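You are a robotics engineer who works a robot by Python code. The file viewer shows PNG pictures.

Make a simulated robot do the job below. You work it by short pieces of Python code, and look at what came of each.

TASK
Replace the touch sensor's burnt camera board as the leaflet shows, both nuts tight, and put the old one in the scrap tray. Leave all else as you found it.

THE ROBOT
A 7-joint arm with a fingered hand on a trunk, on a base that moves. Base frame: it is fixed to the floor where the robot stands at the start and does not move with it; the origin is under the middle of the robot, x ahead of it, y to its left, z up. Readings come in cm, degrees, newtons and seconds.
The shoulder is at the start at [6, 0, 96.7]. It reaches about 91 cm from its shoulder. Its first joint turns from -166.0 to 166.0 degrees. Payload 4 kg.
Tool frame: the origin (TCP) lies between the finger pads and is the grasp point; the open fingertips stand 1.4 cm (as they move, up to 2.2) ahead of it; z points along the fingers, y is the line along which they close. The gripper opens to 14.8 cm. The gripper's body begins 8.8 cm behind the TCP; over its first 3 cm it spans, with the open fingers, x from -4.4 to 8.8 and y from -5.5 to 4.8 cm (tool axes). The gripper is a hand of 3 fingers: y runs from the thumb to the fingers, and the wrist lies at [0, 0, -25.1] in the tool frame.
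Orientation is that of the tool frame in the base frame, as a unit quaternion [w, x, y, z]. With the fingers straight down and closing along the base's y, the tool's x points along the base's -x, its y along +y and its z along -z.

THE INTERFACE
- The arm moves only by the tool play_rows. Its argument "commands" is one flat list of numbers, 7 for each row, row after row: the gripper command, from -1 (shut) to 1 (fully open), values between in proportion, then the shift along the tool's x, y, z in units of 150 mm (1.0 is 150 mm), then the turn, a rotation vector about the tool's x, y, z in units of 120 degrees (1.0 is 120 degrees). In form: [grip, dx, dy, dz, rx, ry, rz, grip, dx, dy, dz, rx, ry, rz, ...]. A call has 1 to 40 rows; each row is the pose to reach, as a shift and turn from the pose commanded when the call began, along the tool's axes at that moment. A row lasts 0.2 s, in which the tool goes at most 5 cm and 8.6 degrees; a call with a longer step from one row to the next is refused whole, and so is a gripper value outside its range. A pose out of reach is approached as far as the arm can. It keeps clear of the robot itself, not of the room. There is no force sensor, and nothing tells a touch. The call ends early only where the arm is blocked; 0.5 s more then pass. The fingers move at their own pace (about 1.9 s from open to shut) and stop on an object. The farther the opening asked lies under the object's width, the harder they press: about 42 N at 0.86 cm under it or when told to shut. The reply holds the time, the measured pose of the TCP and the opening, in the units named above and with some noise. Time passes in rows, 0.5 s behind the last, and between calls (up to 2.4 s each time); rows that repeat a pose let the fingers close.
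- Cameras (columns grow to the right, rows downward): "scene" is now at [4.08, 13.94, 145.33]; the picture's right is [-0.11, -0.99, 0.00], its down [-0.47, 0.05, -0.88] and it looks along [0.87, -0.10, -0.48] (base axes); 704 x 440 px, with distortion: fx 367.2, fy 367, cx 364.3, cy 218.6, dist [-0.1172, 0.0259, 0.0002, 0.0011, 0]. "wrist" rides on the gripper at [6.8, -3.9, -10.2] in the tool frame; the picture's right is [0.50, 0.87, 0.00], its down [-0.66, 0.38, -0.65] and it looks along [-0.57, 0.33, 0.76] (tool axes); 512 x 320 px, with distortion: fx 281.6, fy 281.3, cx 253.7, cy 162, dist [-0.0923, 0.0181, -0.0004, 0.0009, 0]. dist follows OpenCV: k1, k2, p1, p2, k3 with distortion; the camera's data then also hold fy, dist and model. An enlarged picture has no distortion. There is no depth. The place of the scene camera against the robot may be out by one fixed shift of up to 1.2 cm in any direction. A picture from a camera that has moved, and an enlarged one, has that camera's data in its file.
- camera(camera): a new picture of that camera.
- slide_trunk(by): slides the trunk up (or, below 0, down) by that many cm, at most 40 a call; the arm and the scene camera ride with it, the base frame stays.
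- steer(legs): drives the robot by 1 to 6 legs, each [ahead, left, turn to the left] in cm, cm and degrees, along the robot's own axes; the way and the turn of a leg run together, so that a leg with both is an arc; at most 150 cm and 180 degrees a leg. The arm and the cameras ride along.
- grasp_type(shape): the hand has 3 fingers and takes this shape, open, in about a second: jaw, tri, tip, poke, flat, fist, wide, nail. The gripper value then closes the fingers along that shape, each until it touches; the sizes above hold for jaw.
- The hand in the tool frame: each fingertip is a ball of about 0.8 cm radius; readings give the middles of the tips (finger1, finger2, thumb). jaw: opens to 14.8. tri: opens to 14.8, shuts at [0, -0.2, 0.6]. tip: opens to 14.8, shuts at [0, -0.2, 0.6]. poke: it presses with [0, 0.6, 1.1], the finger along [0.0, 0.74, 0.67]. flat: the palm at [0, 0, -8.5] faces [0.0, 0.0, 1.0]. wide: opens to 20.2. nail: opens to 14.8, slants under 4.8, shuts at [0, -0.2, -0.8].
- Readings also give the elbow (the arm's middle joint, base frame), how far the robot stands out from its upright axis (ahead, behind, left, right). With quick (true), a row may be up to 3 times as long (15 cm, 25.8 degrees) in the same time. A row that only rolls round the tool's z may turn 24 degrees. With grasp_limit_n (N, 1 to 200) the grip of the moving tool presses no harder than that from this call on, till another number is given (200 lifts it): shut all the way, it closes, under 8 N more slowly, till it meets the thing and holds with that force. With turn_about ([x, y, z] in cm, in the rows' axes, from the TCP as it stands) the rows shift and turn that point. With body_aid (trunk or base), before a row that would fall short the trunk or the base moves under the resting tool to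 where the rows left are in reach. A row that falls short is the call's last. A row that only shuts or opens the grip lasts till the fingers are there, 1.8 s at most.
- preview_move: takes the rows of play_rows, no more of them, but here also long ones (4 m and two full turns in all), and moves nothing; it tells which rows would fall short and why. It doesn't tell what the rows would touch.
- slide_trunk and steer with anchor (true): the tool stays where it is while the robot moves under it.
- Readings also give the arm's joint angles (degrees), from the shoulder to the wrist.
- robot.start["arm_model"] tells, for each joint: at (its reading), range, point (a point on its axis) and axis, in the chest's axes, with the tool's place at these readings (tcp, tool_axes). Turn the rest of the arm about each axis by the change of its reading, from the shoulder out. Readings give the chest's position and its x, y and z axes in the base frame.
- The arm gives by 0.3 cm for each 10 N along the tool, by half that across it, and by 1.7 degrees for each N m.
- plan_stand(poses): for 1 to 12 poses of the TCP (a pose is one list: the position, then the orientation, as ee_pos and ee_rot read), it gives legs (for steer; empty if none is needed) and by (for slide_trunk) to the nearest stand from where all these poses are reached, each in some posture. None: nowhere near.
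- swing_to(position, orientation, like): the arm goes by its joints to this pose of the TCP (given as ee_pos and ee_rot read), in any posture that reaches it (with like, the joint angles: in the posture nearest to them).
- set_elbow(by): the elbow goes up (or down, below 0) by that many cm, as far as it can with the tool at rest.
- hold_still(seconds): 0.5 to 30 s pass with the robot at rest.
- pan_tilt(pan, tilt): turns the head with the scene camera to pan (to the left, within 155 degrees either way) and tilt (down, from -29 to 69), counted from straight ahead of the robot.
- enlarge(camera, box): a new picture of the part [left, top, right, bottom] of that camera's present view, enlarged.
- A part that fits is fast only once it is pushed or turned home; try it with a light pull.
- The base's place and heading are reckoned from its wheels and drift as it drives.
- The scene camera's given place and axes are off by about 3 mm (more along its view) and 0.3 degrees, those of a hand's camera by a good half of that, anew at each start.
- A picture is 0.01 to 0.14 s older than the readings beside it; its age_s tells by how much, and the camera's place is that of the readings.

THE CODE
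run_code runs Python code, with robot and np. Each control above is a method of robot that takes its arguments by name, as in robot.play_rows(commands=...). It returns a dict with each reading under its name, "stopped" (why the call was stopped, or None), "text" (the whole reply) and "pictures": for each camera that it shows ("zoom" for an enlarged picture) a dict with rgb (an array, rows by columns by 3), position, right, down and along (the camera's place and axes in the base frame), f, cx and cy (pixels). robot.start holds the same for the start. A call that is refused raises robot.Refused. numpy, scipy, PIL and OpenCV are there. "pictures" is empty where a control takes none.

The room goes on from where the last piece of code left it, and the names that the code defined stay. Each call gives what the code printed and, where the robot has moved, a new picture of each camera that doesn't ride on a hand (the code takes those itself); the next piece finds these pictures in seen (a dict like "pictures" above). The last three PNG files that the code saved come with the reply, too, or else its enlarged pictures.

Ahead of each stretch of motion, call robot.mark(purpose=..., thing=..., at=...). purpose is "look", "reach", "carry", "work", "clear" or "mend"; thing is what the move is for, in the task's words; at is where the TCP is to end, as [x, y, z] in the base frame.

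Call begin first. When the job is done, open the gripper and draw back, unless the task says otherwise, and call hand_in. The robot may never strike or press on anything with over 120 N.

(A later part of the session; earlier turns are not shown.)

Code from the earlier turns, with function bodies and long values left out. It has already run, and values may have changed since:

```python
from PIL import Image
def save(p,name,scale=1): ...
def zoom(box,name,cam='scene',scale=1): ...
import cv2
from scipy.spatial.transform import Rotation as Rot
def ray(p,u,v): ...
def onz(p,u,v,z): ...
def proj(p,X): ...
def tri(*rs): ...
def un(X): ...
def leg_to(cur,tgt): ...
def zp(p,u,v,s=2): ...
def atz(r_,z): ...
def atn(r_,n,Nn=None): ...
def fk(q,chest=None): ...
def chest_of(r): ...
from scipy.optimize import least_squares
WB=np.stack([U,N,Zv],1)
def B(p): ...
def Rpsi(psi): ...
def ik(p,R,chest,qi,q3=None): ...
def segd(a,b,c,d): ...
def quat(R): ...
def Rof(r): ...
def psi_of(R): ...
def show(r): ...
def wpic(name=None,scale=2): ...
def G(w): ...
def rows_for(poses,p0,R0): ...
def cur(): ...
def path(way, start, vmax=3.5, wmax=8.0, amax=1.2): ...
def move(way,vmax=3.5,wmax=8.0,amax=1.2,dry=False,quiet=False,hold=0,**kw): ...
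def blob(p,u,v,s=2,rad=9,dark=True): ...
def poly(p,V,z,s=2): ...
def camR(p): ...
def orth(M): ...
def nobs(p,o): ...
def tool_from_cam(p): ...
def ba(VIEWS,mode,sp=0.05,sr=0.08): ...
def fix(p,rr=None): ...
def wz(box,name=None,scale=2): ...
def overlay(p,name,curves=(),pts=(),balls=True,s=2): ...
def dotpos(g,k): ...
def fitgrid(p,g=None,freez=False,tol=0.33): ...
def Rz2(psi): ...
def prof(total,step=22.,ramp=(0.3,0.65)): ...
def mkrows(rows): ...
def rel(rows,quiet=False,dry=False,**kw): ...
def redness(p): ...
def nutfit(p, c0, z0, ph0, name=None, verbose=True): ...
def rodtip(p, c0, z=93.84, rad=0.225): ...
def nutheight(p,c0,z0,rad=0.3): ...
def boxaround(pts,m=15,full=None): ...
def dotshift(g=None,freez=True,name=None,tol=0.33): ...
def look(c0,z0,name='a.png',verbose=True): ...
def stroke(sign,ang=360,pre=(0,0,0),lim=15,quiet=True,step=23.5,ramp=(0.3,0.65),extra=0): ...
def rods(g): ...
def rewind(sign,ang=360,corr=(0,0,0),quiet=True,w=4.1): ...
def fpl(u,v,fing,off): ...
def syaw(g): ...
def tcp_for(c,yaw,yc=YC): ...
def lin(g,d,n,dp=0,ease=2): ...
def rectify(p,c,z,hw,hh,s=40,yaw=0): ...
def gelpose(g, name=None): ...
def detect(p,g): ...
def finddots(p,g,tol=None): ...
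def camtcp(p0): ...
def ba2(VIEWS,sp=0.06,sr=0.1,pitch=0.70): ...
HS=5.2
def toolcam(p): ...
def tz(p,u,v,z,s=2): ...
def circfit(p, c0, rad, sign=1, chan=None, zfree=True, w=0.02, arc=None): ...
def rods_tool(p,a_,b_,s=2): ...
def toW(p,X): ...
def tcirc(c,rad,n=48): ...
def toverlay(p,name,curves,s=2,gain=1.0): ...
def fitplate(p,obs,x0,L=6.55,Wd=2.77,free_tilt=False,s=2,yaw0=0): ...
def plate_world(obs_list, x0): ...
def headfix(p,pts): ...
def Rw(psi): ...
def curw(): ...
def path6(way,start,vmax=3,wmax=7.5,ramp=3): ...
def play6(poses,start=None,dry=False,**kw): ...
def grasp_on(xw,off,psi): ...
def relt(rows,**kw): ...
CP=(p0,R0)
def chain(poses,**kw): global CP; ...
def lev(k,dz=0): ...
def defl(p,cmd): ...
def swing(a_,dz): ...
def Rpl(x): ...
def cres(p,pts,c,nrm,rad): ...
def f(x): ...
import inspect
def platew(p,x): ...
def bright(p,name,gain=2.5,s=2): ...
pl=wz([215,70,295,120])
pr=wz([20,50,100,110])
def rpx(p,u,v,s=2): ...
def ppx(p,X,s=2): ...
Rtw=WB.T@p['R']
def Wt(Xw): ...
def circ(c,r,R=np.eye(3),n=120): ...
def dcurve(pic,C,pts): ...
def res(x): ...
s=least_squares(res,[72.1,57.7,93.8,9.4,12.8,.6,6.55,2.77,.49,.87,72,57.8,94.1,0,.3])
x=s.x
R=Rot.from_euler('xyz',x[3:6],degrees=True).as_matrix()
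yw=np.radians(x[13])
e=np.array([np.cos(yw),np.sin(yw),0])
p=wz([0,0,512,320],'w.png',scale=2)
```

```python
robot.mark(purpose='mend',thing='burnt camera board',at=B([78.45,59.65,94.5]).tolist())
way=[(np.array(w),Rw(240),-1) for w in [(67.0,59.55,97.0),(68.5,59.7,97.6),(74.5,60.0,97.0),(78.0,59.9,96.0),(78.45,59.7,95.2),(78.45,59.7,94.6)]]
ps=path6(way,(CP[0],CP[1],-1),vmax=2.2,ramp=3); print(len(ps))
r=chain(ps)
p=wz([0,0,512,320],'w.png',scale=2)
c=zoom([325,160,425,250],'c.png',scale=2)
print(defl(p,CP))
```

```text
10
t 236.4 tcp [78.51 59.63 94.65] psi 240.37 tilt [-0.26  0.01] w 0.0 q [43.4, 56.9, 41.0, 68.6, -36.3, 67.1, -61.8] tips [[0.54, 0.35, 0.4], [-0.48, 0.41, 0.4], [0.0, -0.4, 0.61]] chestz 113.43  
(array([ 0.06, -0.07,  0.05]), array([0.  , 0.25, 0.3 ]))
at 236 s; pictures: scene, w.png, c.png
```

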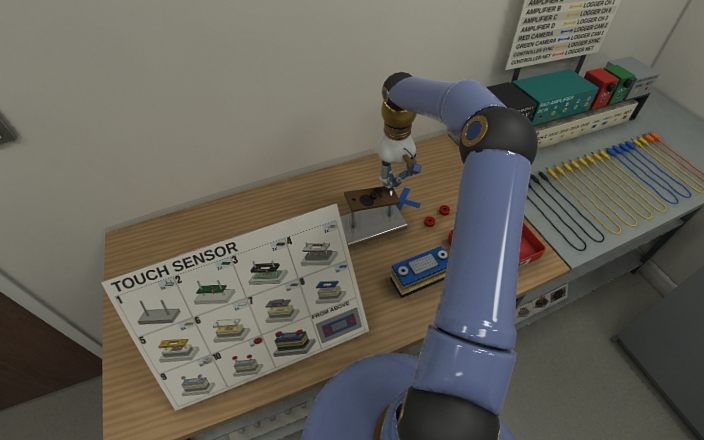

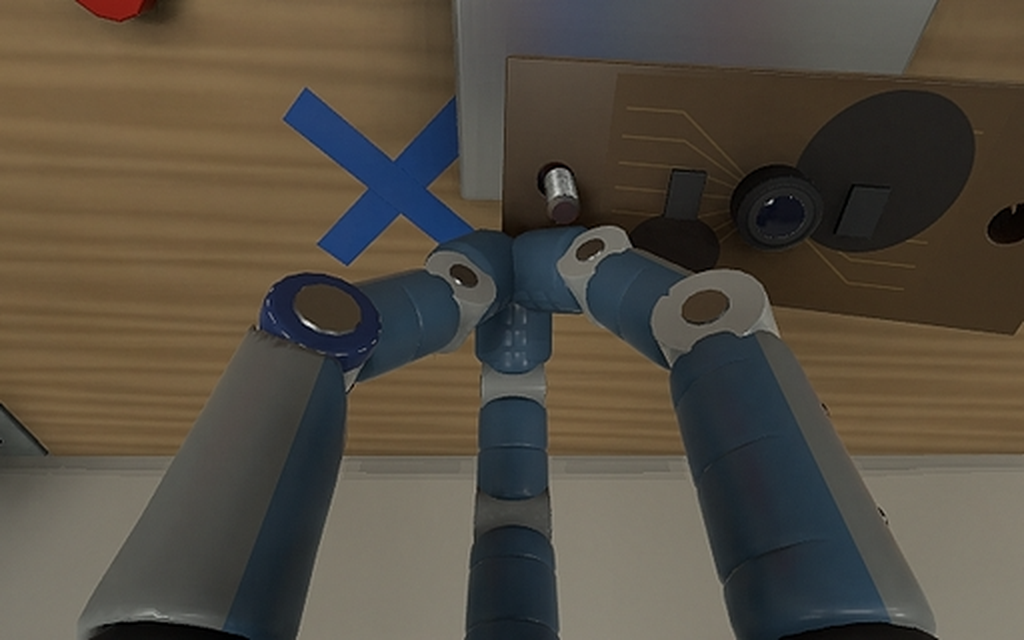

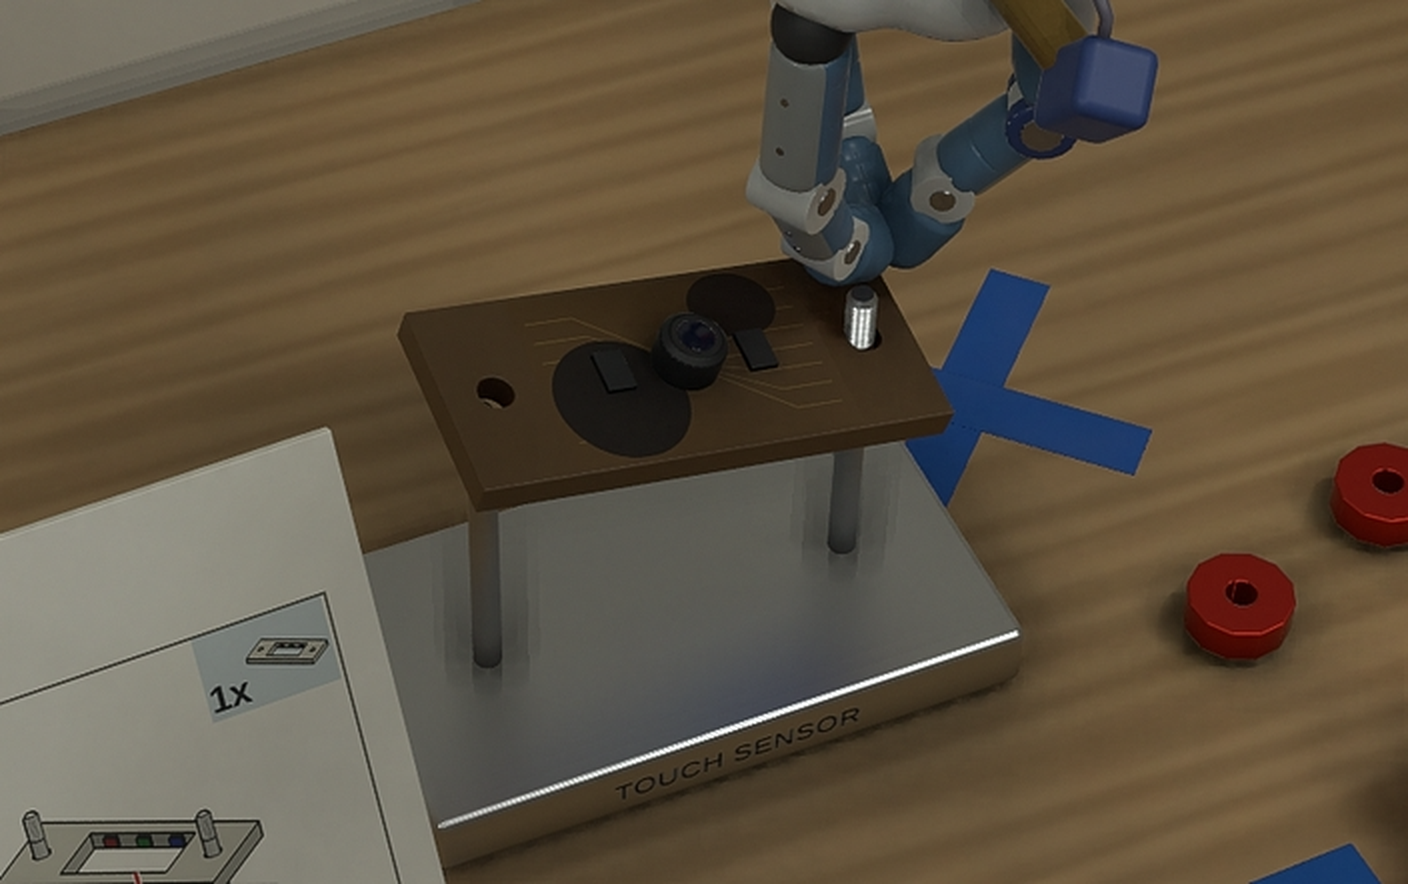

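```python
x=fitplate(p,{(-1,-1):(507,57),(1,1):(1017,334),'hR':(557,181),'hL':(1012,223)},[5,-1,1.0],L=6.6,Wd=2.79,free_tilt=True,yaw0=60)
xw=platew(p,x); R=Rot.from_euler('xyz',xw[3:],degrees=True).as_matrix()
for t in p['tips']: print('tip in board frame (rel. right hole)',R.T@(toW(p,t)-xw[:3])-[HS,0,0])
```

```text
plate [  4.83   4.48   1.1   59.64 -10.37  12.24] res [ 0.16  0.13 -0.42  0.41 -0.15  0.06  0.35 -0.54]
centre [72.22 57.65 93.58] roll,pitch,yaw [10.37 12.5   0.66] hL [67.14 57.59 94.71] hR [77.29 57.71 92.46]
tip in board frame (rel. right hole) [0.26 1.93 1.58]
tip in board frame (rel. right hole) [0.71 2.84 1.51]
tip in board frame (rel. right hole) [1.2  2.01 1.55]
at 236 s; pictures: none, as the robot has not moved
```

```python
def lefthole(cc):
    im=cv2.cvtColor(cc['rgb'],cv2.COLOR_RGB2GRAY); T=cv2.cvtColor(cref['rgb'],cv2.COLOR_RGB2GRAY)[178:215,228:268]
    m=cv2.matchTemplate(im[140:280,180:330],T,cv2.TM_CCOEFF_NORMED); _,v,_,l=cv2.minMaxLoc(m); return l[0]+180-228,l[1]+140-178,round(v,2)
cref=c
robot.mark(purpose='mend',thing='burnt camera board',at=B([78.4,59.4,93.0]).tolist())
steps=[[(78.6,59.4,94.25),(78.6,59.4,93.9),(78.58,59.4,93.55),(78.5,59.4,93.2),(78.4,59.4,92.85)],[(78.33,59.42,92.55),(78.25,59.44,92.25)],[(78.18,59.46,91.95),(78.1,59.48,91.65)]]
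for st in steps:
    r=chain([(np.array(w),Rw(240),-1) for w in st])
    c=zoom([325,160,425,250],'c.png',scale=2); lh=lefthole(c)
    print('defl',un(np.array(r['ee_pos']))-CP[0],'hole shift px',lh)
    if abs(lh[0])+abs(lh[1])>5 or lh[2]<.7 or r['stopped']: break
p=wz([0,0,512,320],'w.png',scale=2)
print(defl(p,CP))
```

```text
t 237.6 tcp [78.61 59.39 93.98] psi 240.02 tilt [-0.45  0.37] w 0.0 q [43.6, 57.2, 40.6, 69.5, -36.5, 65.5, -61.5] tips [[0.39, 0.5, 0.41], [-0.47, 0.26, 0.33], [0.0, -0.4, 0.61]] chestz 113.51  
defl [ 0.21 -0.01  1.13] hole shift px (-1, 0, 0.94)
t 238.3 tcp [78.51 59.57 93.79] psi 240.02 tilt [-0.28  0.68] w 0.0 q [43.5, 57.3, 40.5, 69.5, -36.5, 65.2, -61.3] tips [[0.39, 0.28, 0.25], [-0.52, 0.29, 0.33], [0.01, -0.52, 0.63]] chestz 113.62  
defl [0.26 0.13 1.54] hole shift px (-1, 0, 0.99)
t 239.2 tcp [78.35 59.55 93.71] psi 239.90 tilt [-0.28  0.93] w 0.0 q [43.3, 57.4, 40.4, 69.6, -36.6, 64.9, -61.2] tips [[0.45, 0.16, 0.35], [-0.53, 0.19, 0.29], [0.01, -0.52, 0.63]] chestz 113.58  
defl [0.25 0.07 2.06] hole shift px (-1, 0, 0.94)
(array([0.25, 0.07, 2.06]), array([ 0.89,  0.26, -0.08]))
at 239 s; pictures: scene, c.png, w.png
```

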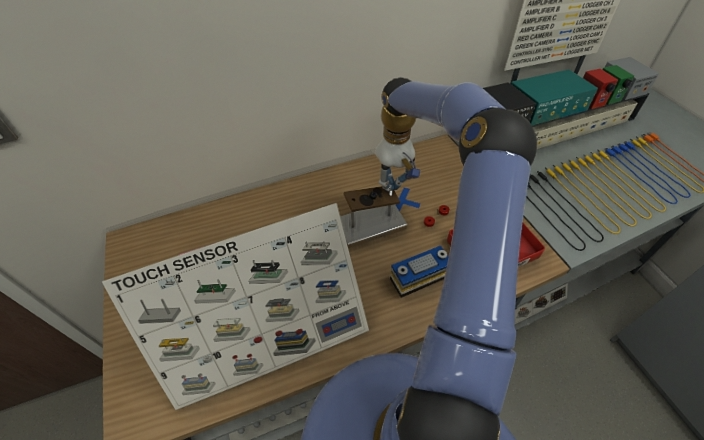

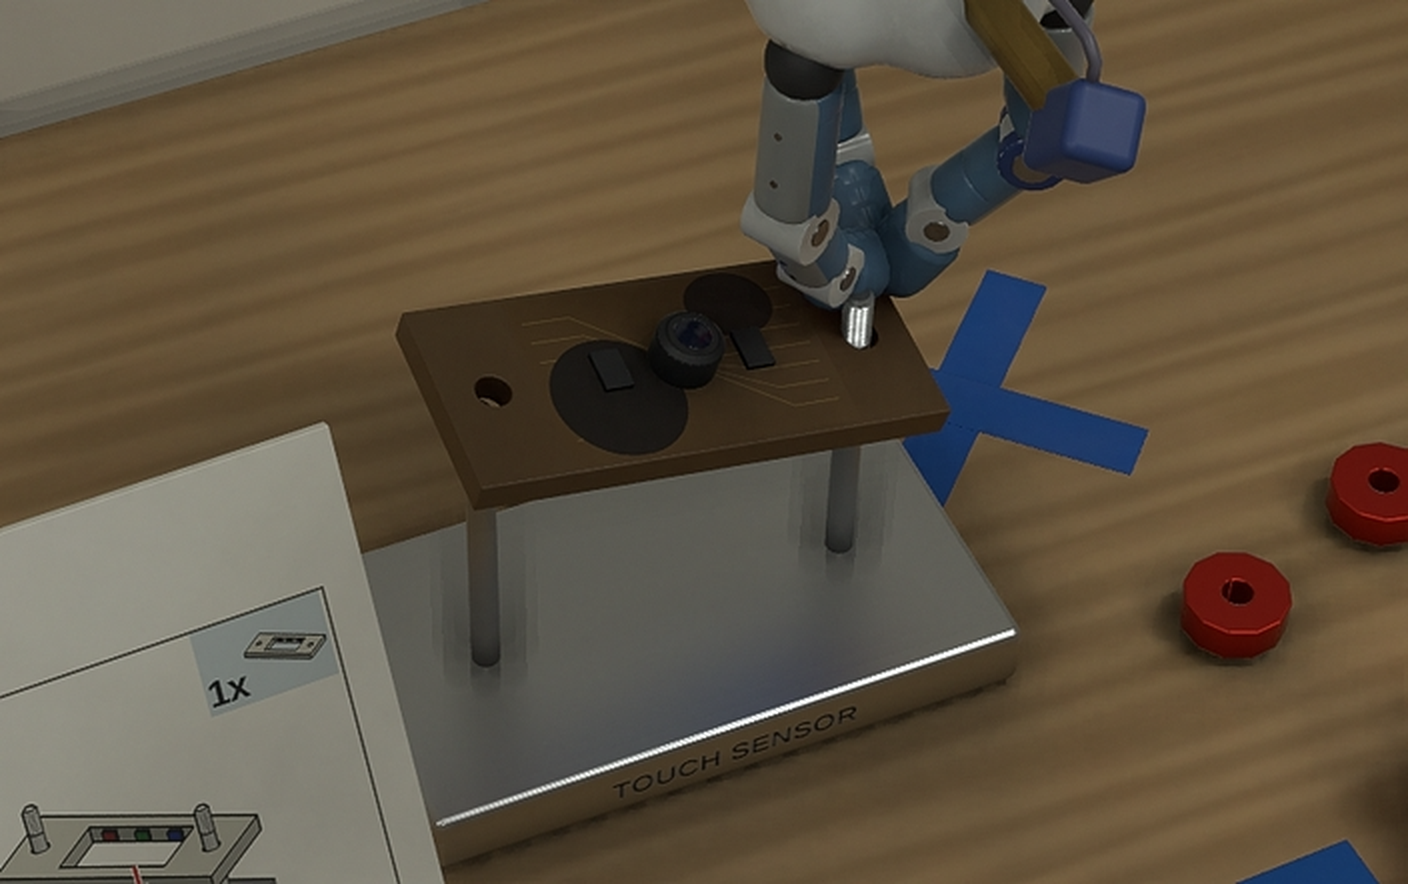

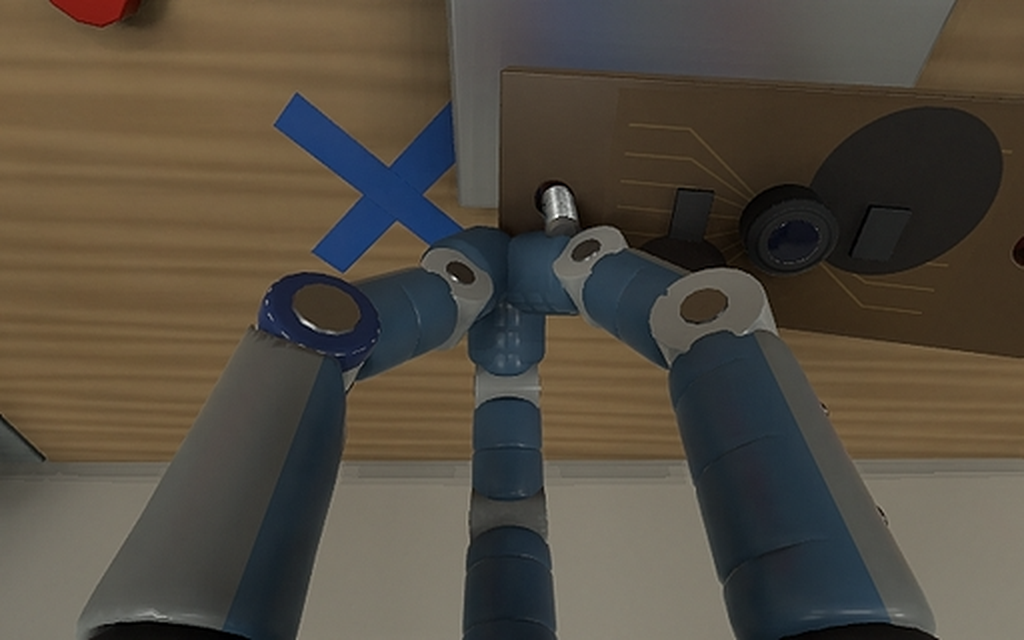

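```python
robot.mark(purpose='mend',thing='burnt camera board',at=B([77.7,59.5,93.6]).tolist())
for w in [(77.75,59.5,91.6),(77.4,59.52,91.55),(77.05,59.55,91.5)]:
    r=chain([((np.array(w)+CP[0])/2,Rw(240),-1),(np.array(w),Rw(240),-1)])
    c=zoom([325,160,425,250],'c.png',scale=2); lh=lefthole(c)
    d=un(np.array(r['ee_pos']))-CP[0]; print('defl',d,'N',d/[.015,.015,.03],'hole shift px',lh)
    if abs(lh[0])+abs(lh[1])>5 or lh[2]<.7 or r['stopped'] or np.linalg.norm(d/[.015,.015,.03])>88: break
p=wz([0,0,512,320],'w.png',scale=2)
print(defl(p,CP))
```

```text
t 240.1 tcp [78.19 59.63 93.77] psi 239.79 tilt [0.09 1.12] w 0.0 q [43.2, 57.0, 40.3, 70.2, -36.7, 64.3, -60.7] tips [[0.45, 0.16, 0.35], [-0.5, 0.06, 0.35], [0.0, -0.6, 0.59]] chestz 113.57  
defl [0.44 0.13 2.17] N [29.01  8.96 72.33] hole shift px (-2, 0, 0.97)
t 240.8 tcp [78.28 59.74 93.69] psi 239.90 tilt [0.35 1.12] w 0.0 q [42.9, 56.8, 40.1, 70.5, -36.9, 64.1, -60.3] tips [[0.37, 0.1, 0.14], [-0.5, 0.01, 0.31], [0.0, -0.61, 0.67]] chestz 113.45  
defl [0.88 0.22 2.14] N [58.96 14.74 71.33] hole shift px (-3, 0, 0.98)
(array([0.88, 0.22, 2.14]), array([ 1.11, -0.41, -0.17]))
at 241 s; pictures: scene, c.png, w.png
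```

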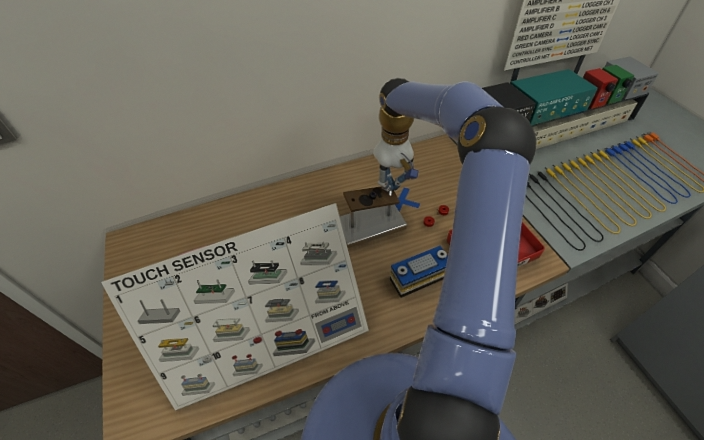

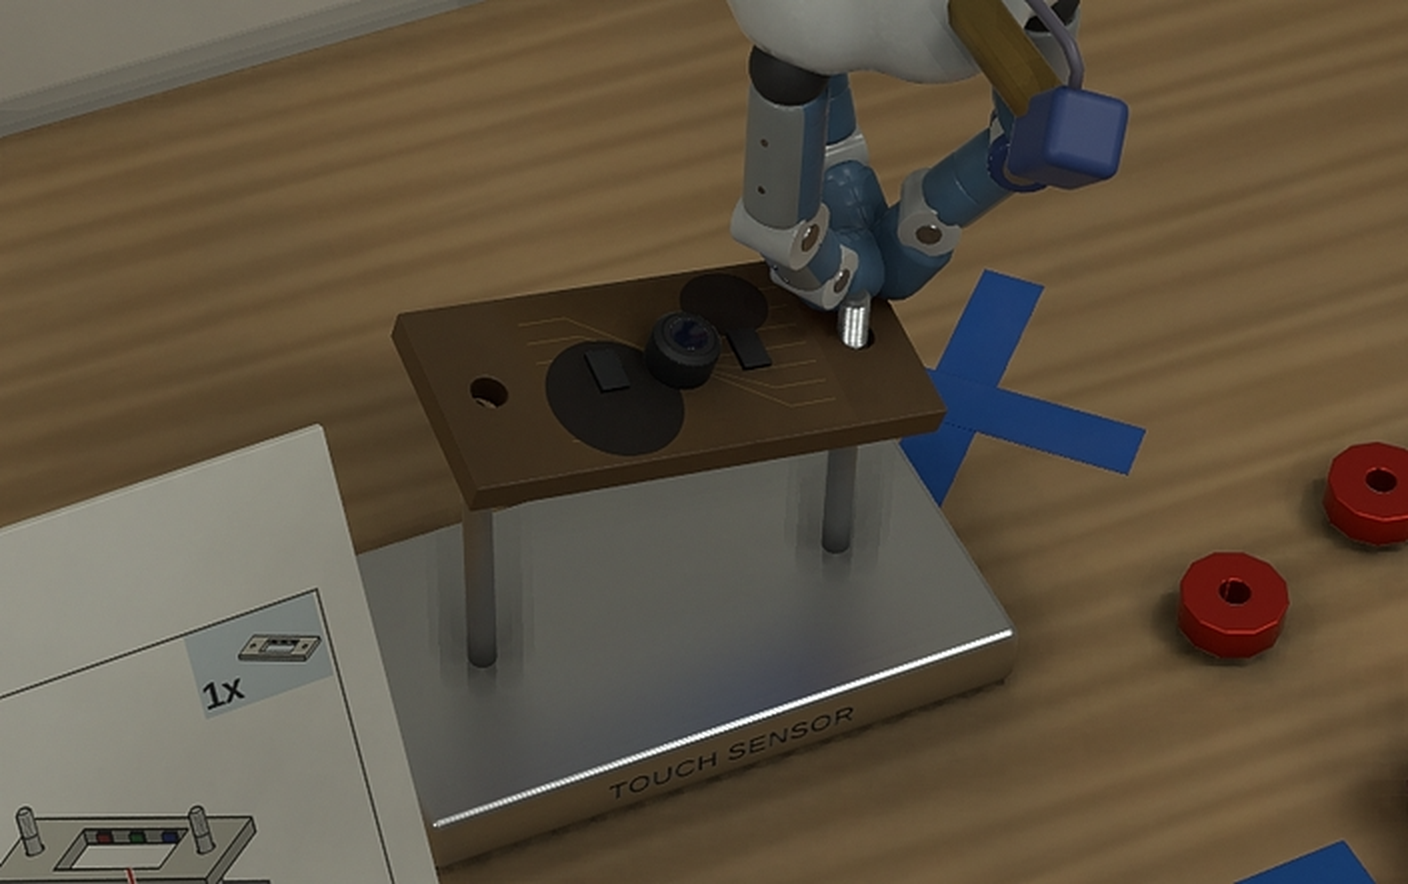

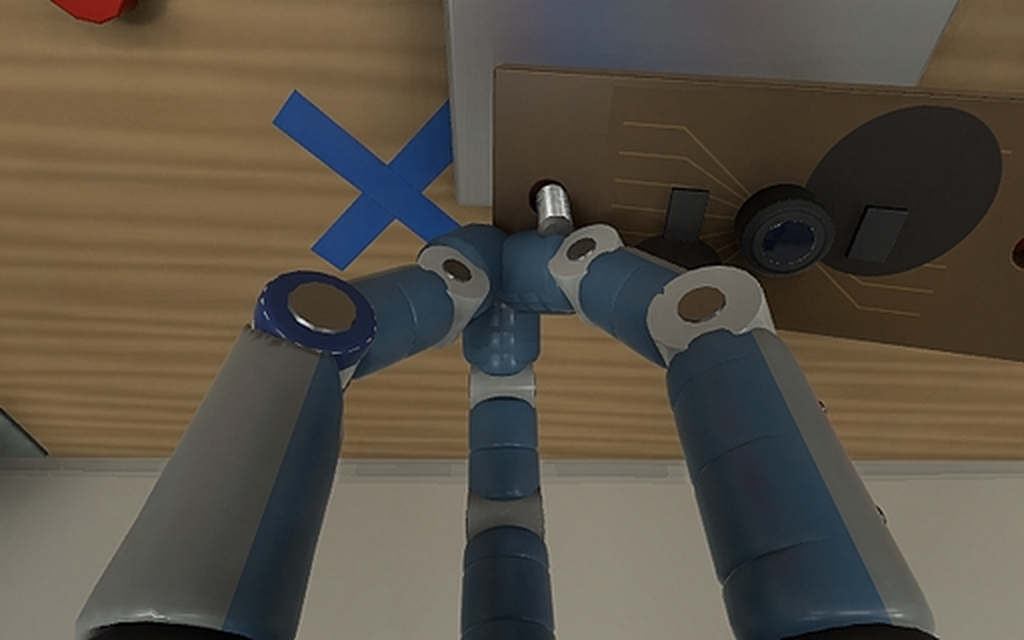

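```python
def twopose(xw,a=(0.8,1.35,0.8),b=(-8.5,3.95,-0.55)):
    Rb=Rot.from_euler('xyz',xw[3:],degrees=True).as_matrix(); hR=xw[:3]+Rb@[HS,0,0]
    A=hR+Rb@np.array(a); Bp=hR+Rb@np.array(b); s=np.linalg.norm(Bp-A); Rr=s/np.sqrt(3)
    x=(Bp-A)/s; z=np.array([0,0,-1.]); z=z-x*(z@x); z/=np.linalg.norm(z); y=np.cross(z,x)
    return (A+Bp)/2-Rr/2*y-0.55*z,np.c_[x,y,z],2*(Rr-.8),A,Bp
XB=np.array([72.2,57.68,93.62,9.4,12.8,.66])
pT,RT,wT,A_,B_=twopose(XB); print(pT,psi_of(WB@RT),wT,A_,B_,RT[:,2])
robot.mark(purpose='mend',thing='burnt camera board',at=B(pT+[0,0,1.0]).tolist())
un1=[(np.array(w),Rw(240),-1) for w in [(77.8,59.5,92.2),(78.25,59.5,93.2),(78.45,59.55,94.4)]]
way=[(np.array([78.0,59.5,96.8]),Rw(234),-1),(np.array([75.5,58.6,98.0]),Rw(212),G(4.5)),(pT+[0,0,3.4],Rot.from_rotvec([0,0,np.radians(16)]).as_matrix()@RT,G(wT)),(pT+[0,0,2.4],RT,G(wT)),(pT+[0,0,1.0],RT,G(wT))]
ps=un1+path6(way,un1[-1],vmax=1.6,wmax=7.5,ramp=2); print(len(ps))
r=chain(ps)
p=wz([0,0,512,320],'w.png',scale=2)
c=zoom([325,160,425,250],'c.png',scale=2)
print(defl(p,CP))
```

```text
[72.89 57.57 94.41] 163.93460314209008 9.658922387748015 [78.26 58.95 93.28] [68.96 61.63 94.45] [-0.12  0.03 -0.99]
16
t 244.4 tcp [72.81 57.52 95.45] psi 164.29 tilt [-6.88  1.73] w 9.65 q [38.5, 46.9, 28.9, 80.5, -16.1, 58.0, 7.1] tips [[4.75, 2.81, 0.56], [-4.79, 2.76, 0.62], [-0.01, -5.61, 0.59]] chestz 113.72  
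(array([-0.08, -0.04,  0.04]), array([-0.15,  0.25,  0.38]))
at 244 s; pictures: scene, w.png, c.png
```

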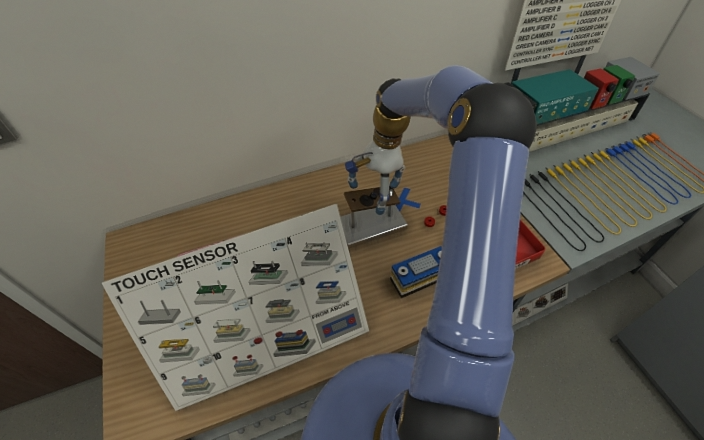

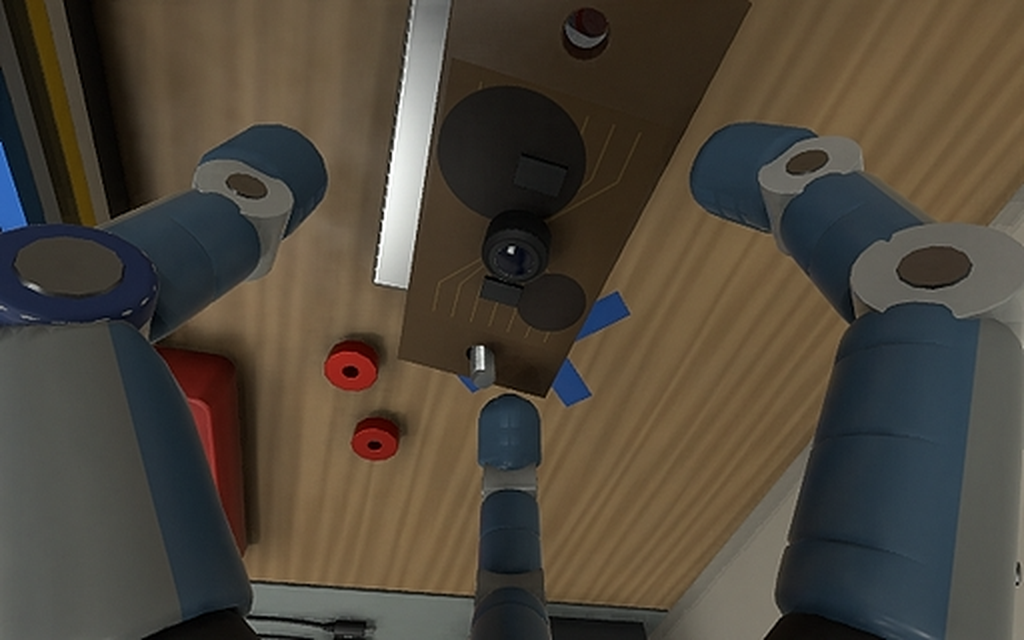

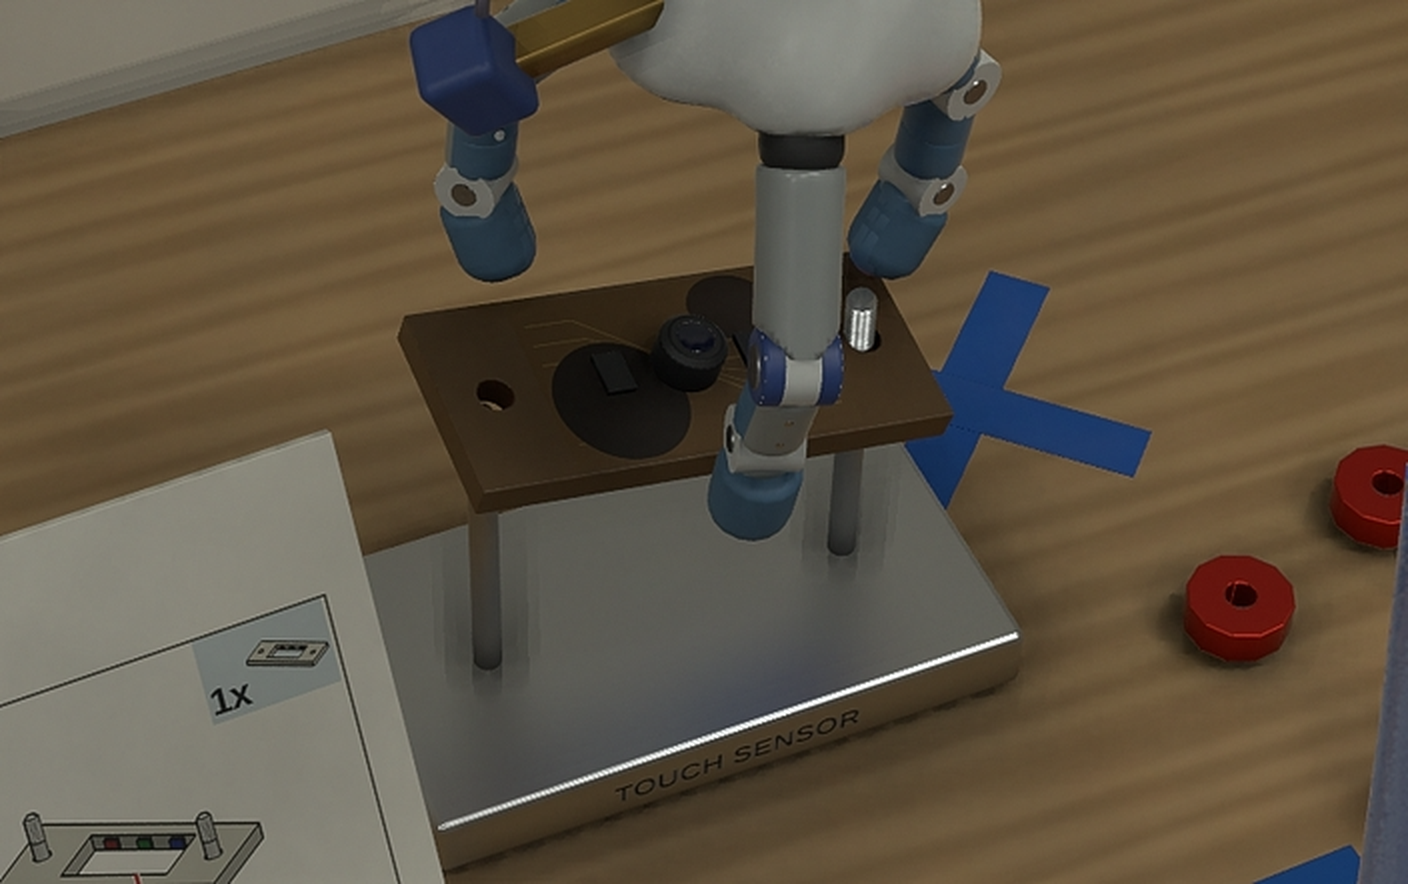

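```python
pl2=wz([255,0,335,50]); bright(pl2,'a.png',3)
pr2=wz([195,160,291,220]); bright(pr2,'b.png',2)
x=fitplate(p,{(-1,-1):(399,358),(-1,1):(545,398),(1,1):(749,4),'hR':(479,357),'hL':(586,34)},[0,0,1.5],L=6.6,Wd=2.79,free_tilt=True,yaw0=-16)
xw=platew(p,x); R=Rot.from_euler('xyz',xw[3:],degrees=True).as_matrix()
for t in p['tips']: print('tip in board frame (rel. right hole), 1 cm lower',R.T@(toW(p,t)-[0,0,1]-xw[:3])-[HS,0,0])
```

```text
plate [  0.45   0.06   2.09 -15.6   -7.21   4.43] res [-0.47  0.3  -0.2   0.57  0.04 -0.34  0.6  -1.09 -0.02  0.53]
centre [72.15 57.77 93.43] roll,pitch,yaw [ 8.95 11.35  0.15] hL [67.05 57.75 94.46] hR [77.25 57.78 92.41]
tip in board frame (rel. right hole), 1 cm lower [-8.52  3.78 -0.2 ]
tip in board frame (rel. right hole), 1 cm lower [0.63 1.27 0.77]
tip in board frame (rel. right hole), 1 cm lower [-6.2  -5.52  1.13]
at 244 s; pictures: a.png, b.png
```

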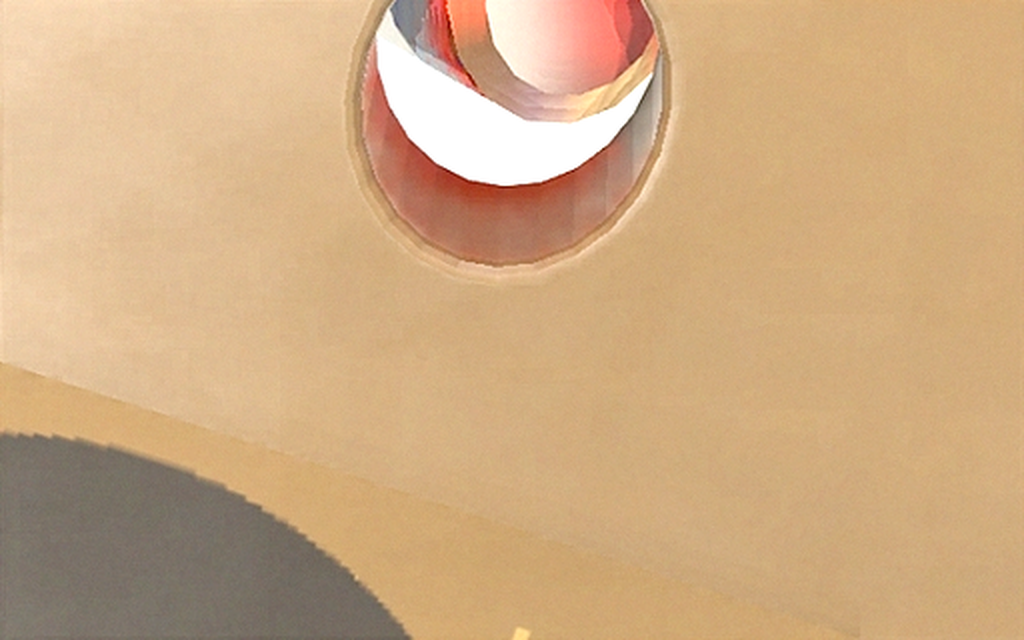

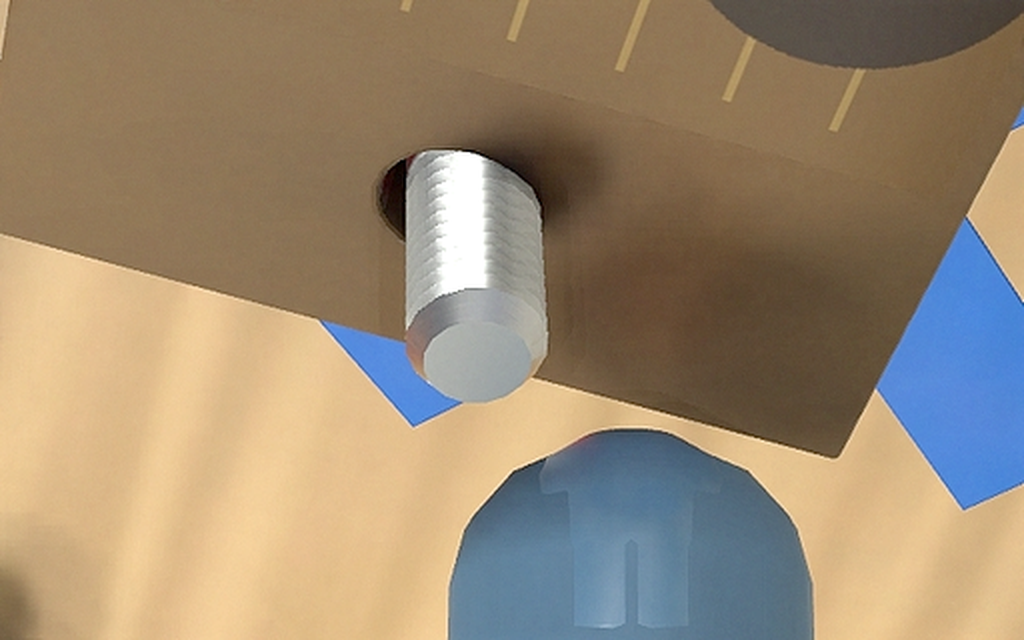

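```python
def dcur(pic,Ct,pts):
    P=ppx(pic,Ct); A=P[:-1];D=P[1:]-A; out=[]
    for q in np.array(pts,float):
        t=np.clip(((q-A)*D).sum(1)/(D*D).sum(1),0,1); e=q-(A+t[:,None]*D); i=np.argmin((e*e).sum(1)); out.append(np.linalg.norm(e[i])*np.sign(D[i][0]*e[i][1]-D[i][1]*e[i][0]))
    return list(out)
Rtw2=WB.T@p['R']; t2=un(p['t']); W2=lambda X:(np.atleast_2d(X)-t2)@Rtw2
W1=lambda X:(np.atleast_2d(X)-np.array([66.97,59.59,96.47]))@Rtw
def res2(x):
    c=x[:3];R=Rot.from_euler('xyz',x[3:6],degrees=True).as_matrix(); L,Wd,rh,th=x[6:10]; m=x[10:13]; yw=np.radians(x[13]); rt=x[14]
    dR=Rot.from_rotvec(np.radians(x[18:21])).as_matrix(); V1=lambda X:W1((np.atleast_2d(X)-c)@dR.T+c+x[15:18])
    e=np.array([np.cos(yw),np.sin(yw),0]); tl,tr=m-HS*e,m+HS*e; hl,hr=c+R@[-HS,0,0],c+R@[HS,0,0]; o=[]
    for loc,px in (((-L,-Wd,0),(573,72)),((L,-Wd,0),(65,44)),((L,Wd,0),(141,242))): o+=list((ppx(p,V1(c+R@loc))[0]-px)*2)
    for loc,px in (((L,-Wd,0),(399,358)),((-L,Wd,0),(749,4))): o+=list((ppx(p,W2(c+R@loc))[0]-px)*2)
    o+=list(ppx(pr2,W2(c+R@[L,Wd,0]))[0]-(837,459))
    o+=dcur(pl,V1(circ(hl,rh+.03,R)),[(338,245),(470,124),(610,265),(490,404),(372,350),(575,372),(385,155),(570,168)])
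    o+=dcur(pl,V1(circ(hl-R@[0,0,th],rh,R)),[(403,180),(405,215),(425,262),(470,298),(520,313),(548,315),(405,158)])
    o+=dcur(pl,V1(circ(tl,rt)),[(486,238),(500,198),(550,172),(500,280),(530,305)])
    o+=dcur(pr,V1(circ(tr,rt)),[(374,400),(410,365),(470,379),(508,435),(478,476),(410,458)])
    o+=dcur(pr,V1(circ(hr,rh+.03,R)),[(488,245),(497,205),(535,187),(575,197)])
    o+=dcur(pl2,W2(circ(hl,rh+.03,R)),[(343,100),(385,220),(500,284),(625,225),(680,90),(372,5),(660,5)])
    o+=dcur(pl2,W2(circ(hl-R@[0,0,th],rh,R)),[(376,50),(392,115),(440,166),(505,186),(580,165),(635,115),(659,60)])
    o+=dcur(pl2,W2(circ(tl,rt)),[(486,15),(497,55),(540,90),(585,94),(625,73),(648,30)])
    o+=dcur(pr2,W2(circ(tr,rt)),[(423,362),(475,321),(531,360),(477,402)])
    o+=dcur(pr2,W2(circ(hr,rh+.03,R)),[(375,195),(385,225),(392,160),(440,146)])
    return np.array(o+[(th-.87)*50]+list(x[18:21]*5))
s=least_squares(res2,[72.1,57.7,93.5,9.4,12.2,.6,6.55,2.77,.49,.87,72,57.8,94.0,0,.3,0,0,.2,0,0,0]); x=s.x
print(x.round(3)); print(np.abs(s.fun).max(),s.fun.std())
R=Rot.from_euler('xyz',x[3:6],degrees=True).as_matrix(); yw=np.radians(x[13]); e=np.array([np.cos(yw),np.sin(yw),0])
print('L tip - hole bottom centre',x[10:13]-HS*e-(x[:3]+R@[-HS,0,-.9]))
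print('R tip - hole top centre',x[10:13]+HS*e-(x[:3]+R@[HS,0,0]),' - bottom',x[10:13]+HS*e-(x[:3]+R@[HS,0,-.9]))
XB=x[:6].copy(); RODS=(x[10:13]-HS*e,x[10:13]+HS*e); print(RODS)
```

```text
[72.14 57.75 93.57  8.82 12.12  0.35  6.58  2.78  0.49  0.91 71.92 57.9  93.99 -0.67  0.3  -0.    0.07  0.12  0.06  0.53  0.18]
6.1280986064922445 2.1032809239799106
L tip - hole bottom centre [-0.15  0.1   0.19]
R tip - hole top centre [-0.1   0.05  1.51]  - bottom [ 0.08 -0.08  2.38]
(array([66.72, 57.96, 93.99]), array([77.12, 57.83, 93.99]))
at 244 s; pictures: none, as the robot has not moved
```

```python
Rb=Rot.from_euler('xyz',XB[3:],degrees=True).as_matrix(); hR=XB[:3]+Rb@[HS,0,0]
A0=hR+Rb@np.array([0.72,1.3,0.8]); B0=hR+Rb@np.array([-8.5,3.6,-1.3]); print(A0,B0,np.linalg.norm(A0-B0),np.linalg.norm(p['tips'][0]-p['tips'][1]))
RR_=2*0+5.55
def cmd2(P,Q,L,phi=0,gap=0,dz=0,kA=0.8):
    Rz=Rot.from_rotvec([0,0,np.radians(phi)]).as_matrix(); o=RODS[1]
    FA=Rz@np.array([0,kA*Q,-P]); FB=Rz@np.array([0,-Q,L]); kf=np.array([.013,.013,.006])
    A=o+Rz@(A0-o)+FA*kf+[0,0,dz]; Bp=o+Rz@(B0+[0,gap,0]-o)+FB*kf+[0,0,dz]
    x=(Bp-A)/np.linalg.norm(Bp-A); z=np.array([0,0,-1.]); z=z-x*(z@x); z/=np.linalg.norm(z); y=np.cross(z,x); R=np.c_[x,y,z]
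    pp=A-R@np.array([-4.79,2.78,0.59])
    Mo=(np.cross(A+[0,0,-.8]-pp,FA)+np.cross(Bp-pp,FB))/100
    return pp+R@((R.T@(FA+FB))*[.015,.015,.03]),Rot.from_rotvec(np.radians(1.7*Mo)).as_matrix()@R,G(wT)
def wrench(r):
    d=un(np.array(r['ee_pos']))-CP[0]; R=WB.T@Rof(r); rv=np.degrees(Rot.from_matrix(R@CP[1].T).as_rotvec())
    F=-R@((R.T@d)/[.015,.015,.03]); print('F on env',F.round(0),'M',(-rv/1.7).round(2)); return F,-rv/1.7
def tipsb(r): 
    for t in r['fingertips'][:2]: print('  tip board frame',Rb.T@(un(np.array(r['ee_pos'])+Rof(r)@np.array(t))-hR))
robot.mark(purpose='mend',thing='burnt camera board',at=B(cmd2(0,0,0)[0]).tolist())
ps=[cmd2(0,0,0,gap=.45,dz=.7),cmd2(0,0,0,gap=.35,dz=.3),cmd2(0,0,0,gap=.3),cmd2(12,0,0,gap=.3),cmd2(25,0,0,gap=.25),cmd2(38,0,0,gap=.2),cmd2(48,0,0,gap=.15)]
r=chain(ps); wrench(r); tipsb(r)
p=wz([0,0,512,320],'w.png',scale=2)
c=zoom([325,160,425,250],'c.png',scale=2)
```

```text
[78.13 58.95 93.29] [68.74 61.49 93.55] 9.73182408390124 9.540319701142096
t 246.2 tcp [72.92 57.59 94.02] psi 164.06 tilt [-4.58  1.63] w 9.44 q [37.1, 48.3, 28.3, 80.6, -19.3, 56.4, 10.0] tips [[4.75, 2.81, 0.56], [-4.96, 2.8, 0.32], [-0.01, -5.61, 0.59]] chestz 113.51  
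F on env [ -7.  -1. -53.] M [-1.1   1.65  0.02]
  tip board frame [-8.21  3.78 -0.92]
  tip board frame [1.01 1.29 0.87]
at 246 s; pictures: scene, w.png, c.png
```

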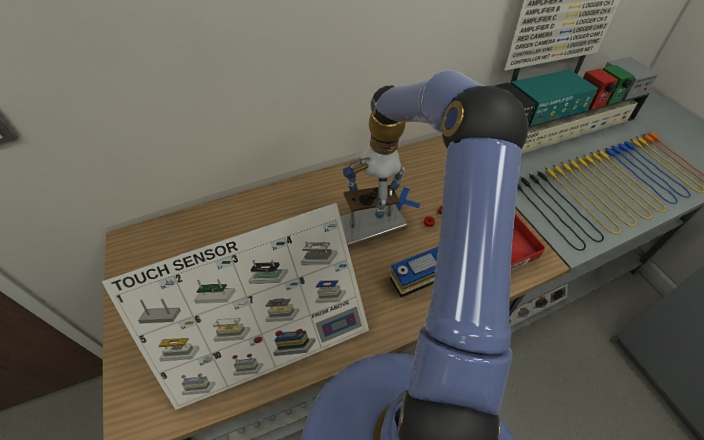

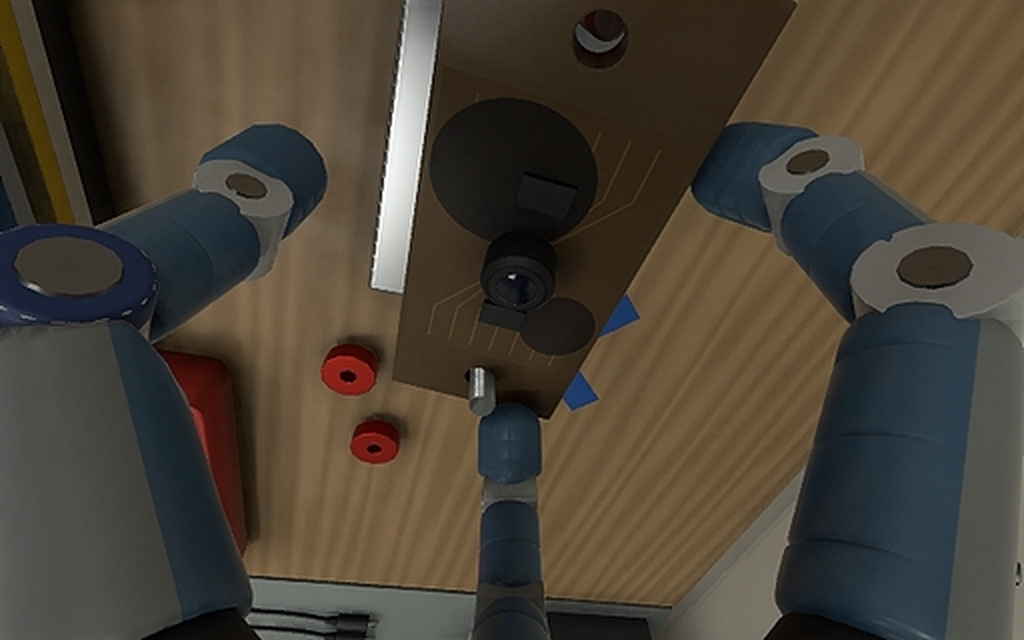

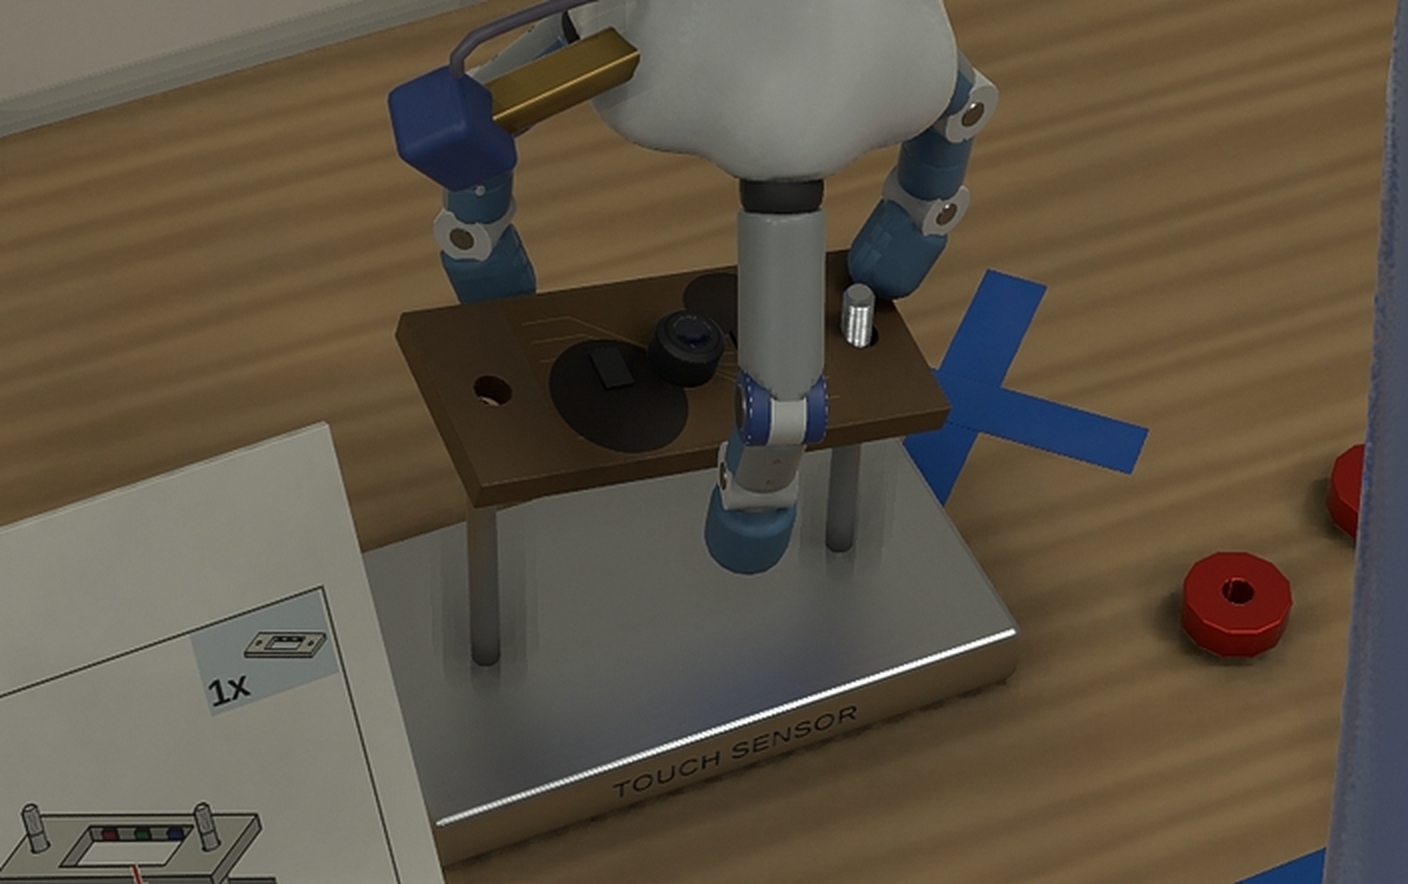

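```python
src=inspect.getsource(cmd2).replace('1.7*Mo','np.array([1.4,1.15,1.5])*Mo'); exec(src)
robot.mark(purpose='mend',thing='burnt camera board',at=B(cmd2(0,0,0,phi=5)[0]).tolist())
r=chain([cmd2(52,0,0,gap=.15),cmd2(54,0,0,gap=0),cmd2(56,7,0),cmd2(58,14,4),cmd2(60,20,9)]); wrench(r); tipsb(r)
pl3=wz([260,0,340,50]); bright(pl3,'a.png',3)
p=wz([0,0,512,320],'w.png',scale=2)
c=zoom([325,160,425,250],'c.png',scale=2); print(lefthole(c))
```

```text
t 247.7 tcp [73.28 57.39 94.26] psi 169.49 tilt [-4.34  2.07] w 9.76 q [38.2, 47.9, 29.5, 81.4, -20.3, 55.9, 5.1] tips [[4.89, 3.04, 0.57], [-4.86, 2.5, 0.73], [-0.01, -5.61, 0.59]] chestz 113.45  
F on env [-24.  -1. -64.] M [-1.2   2.1   0.43]
  tip board frame [-8.37  3.5  -0.63]
  tip board frame [1.05 1.33 0.76]
(-1, -2, 0.92)
at 248 s; pictures: scene, a.png, w.png, c.png
```

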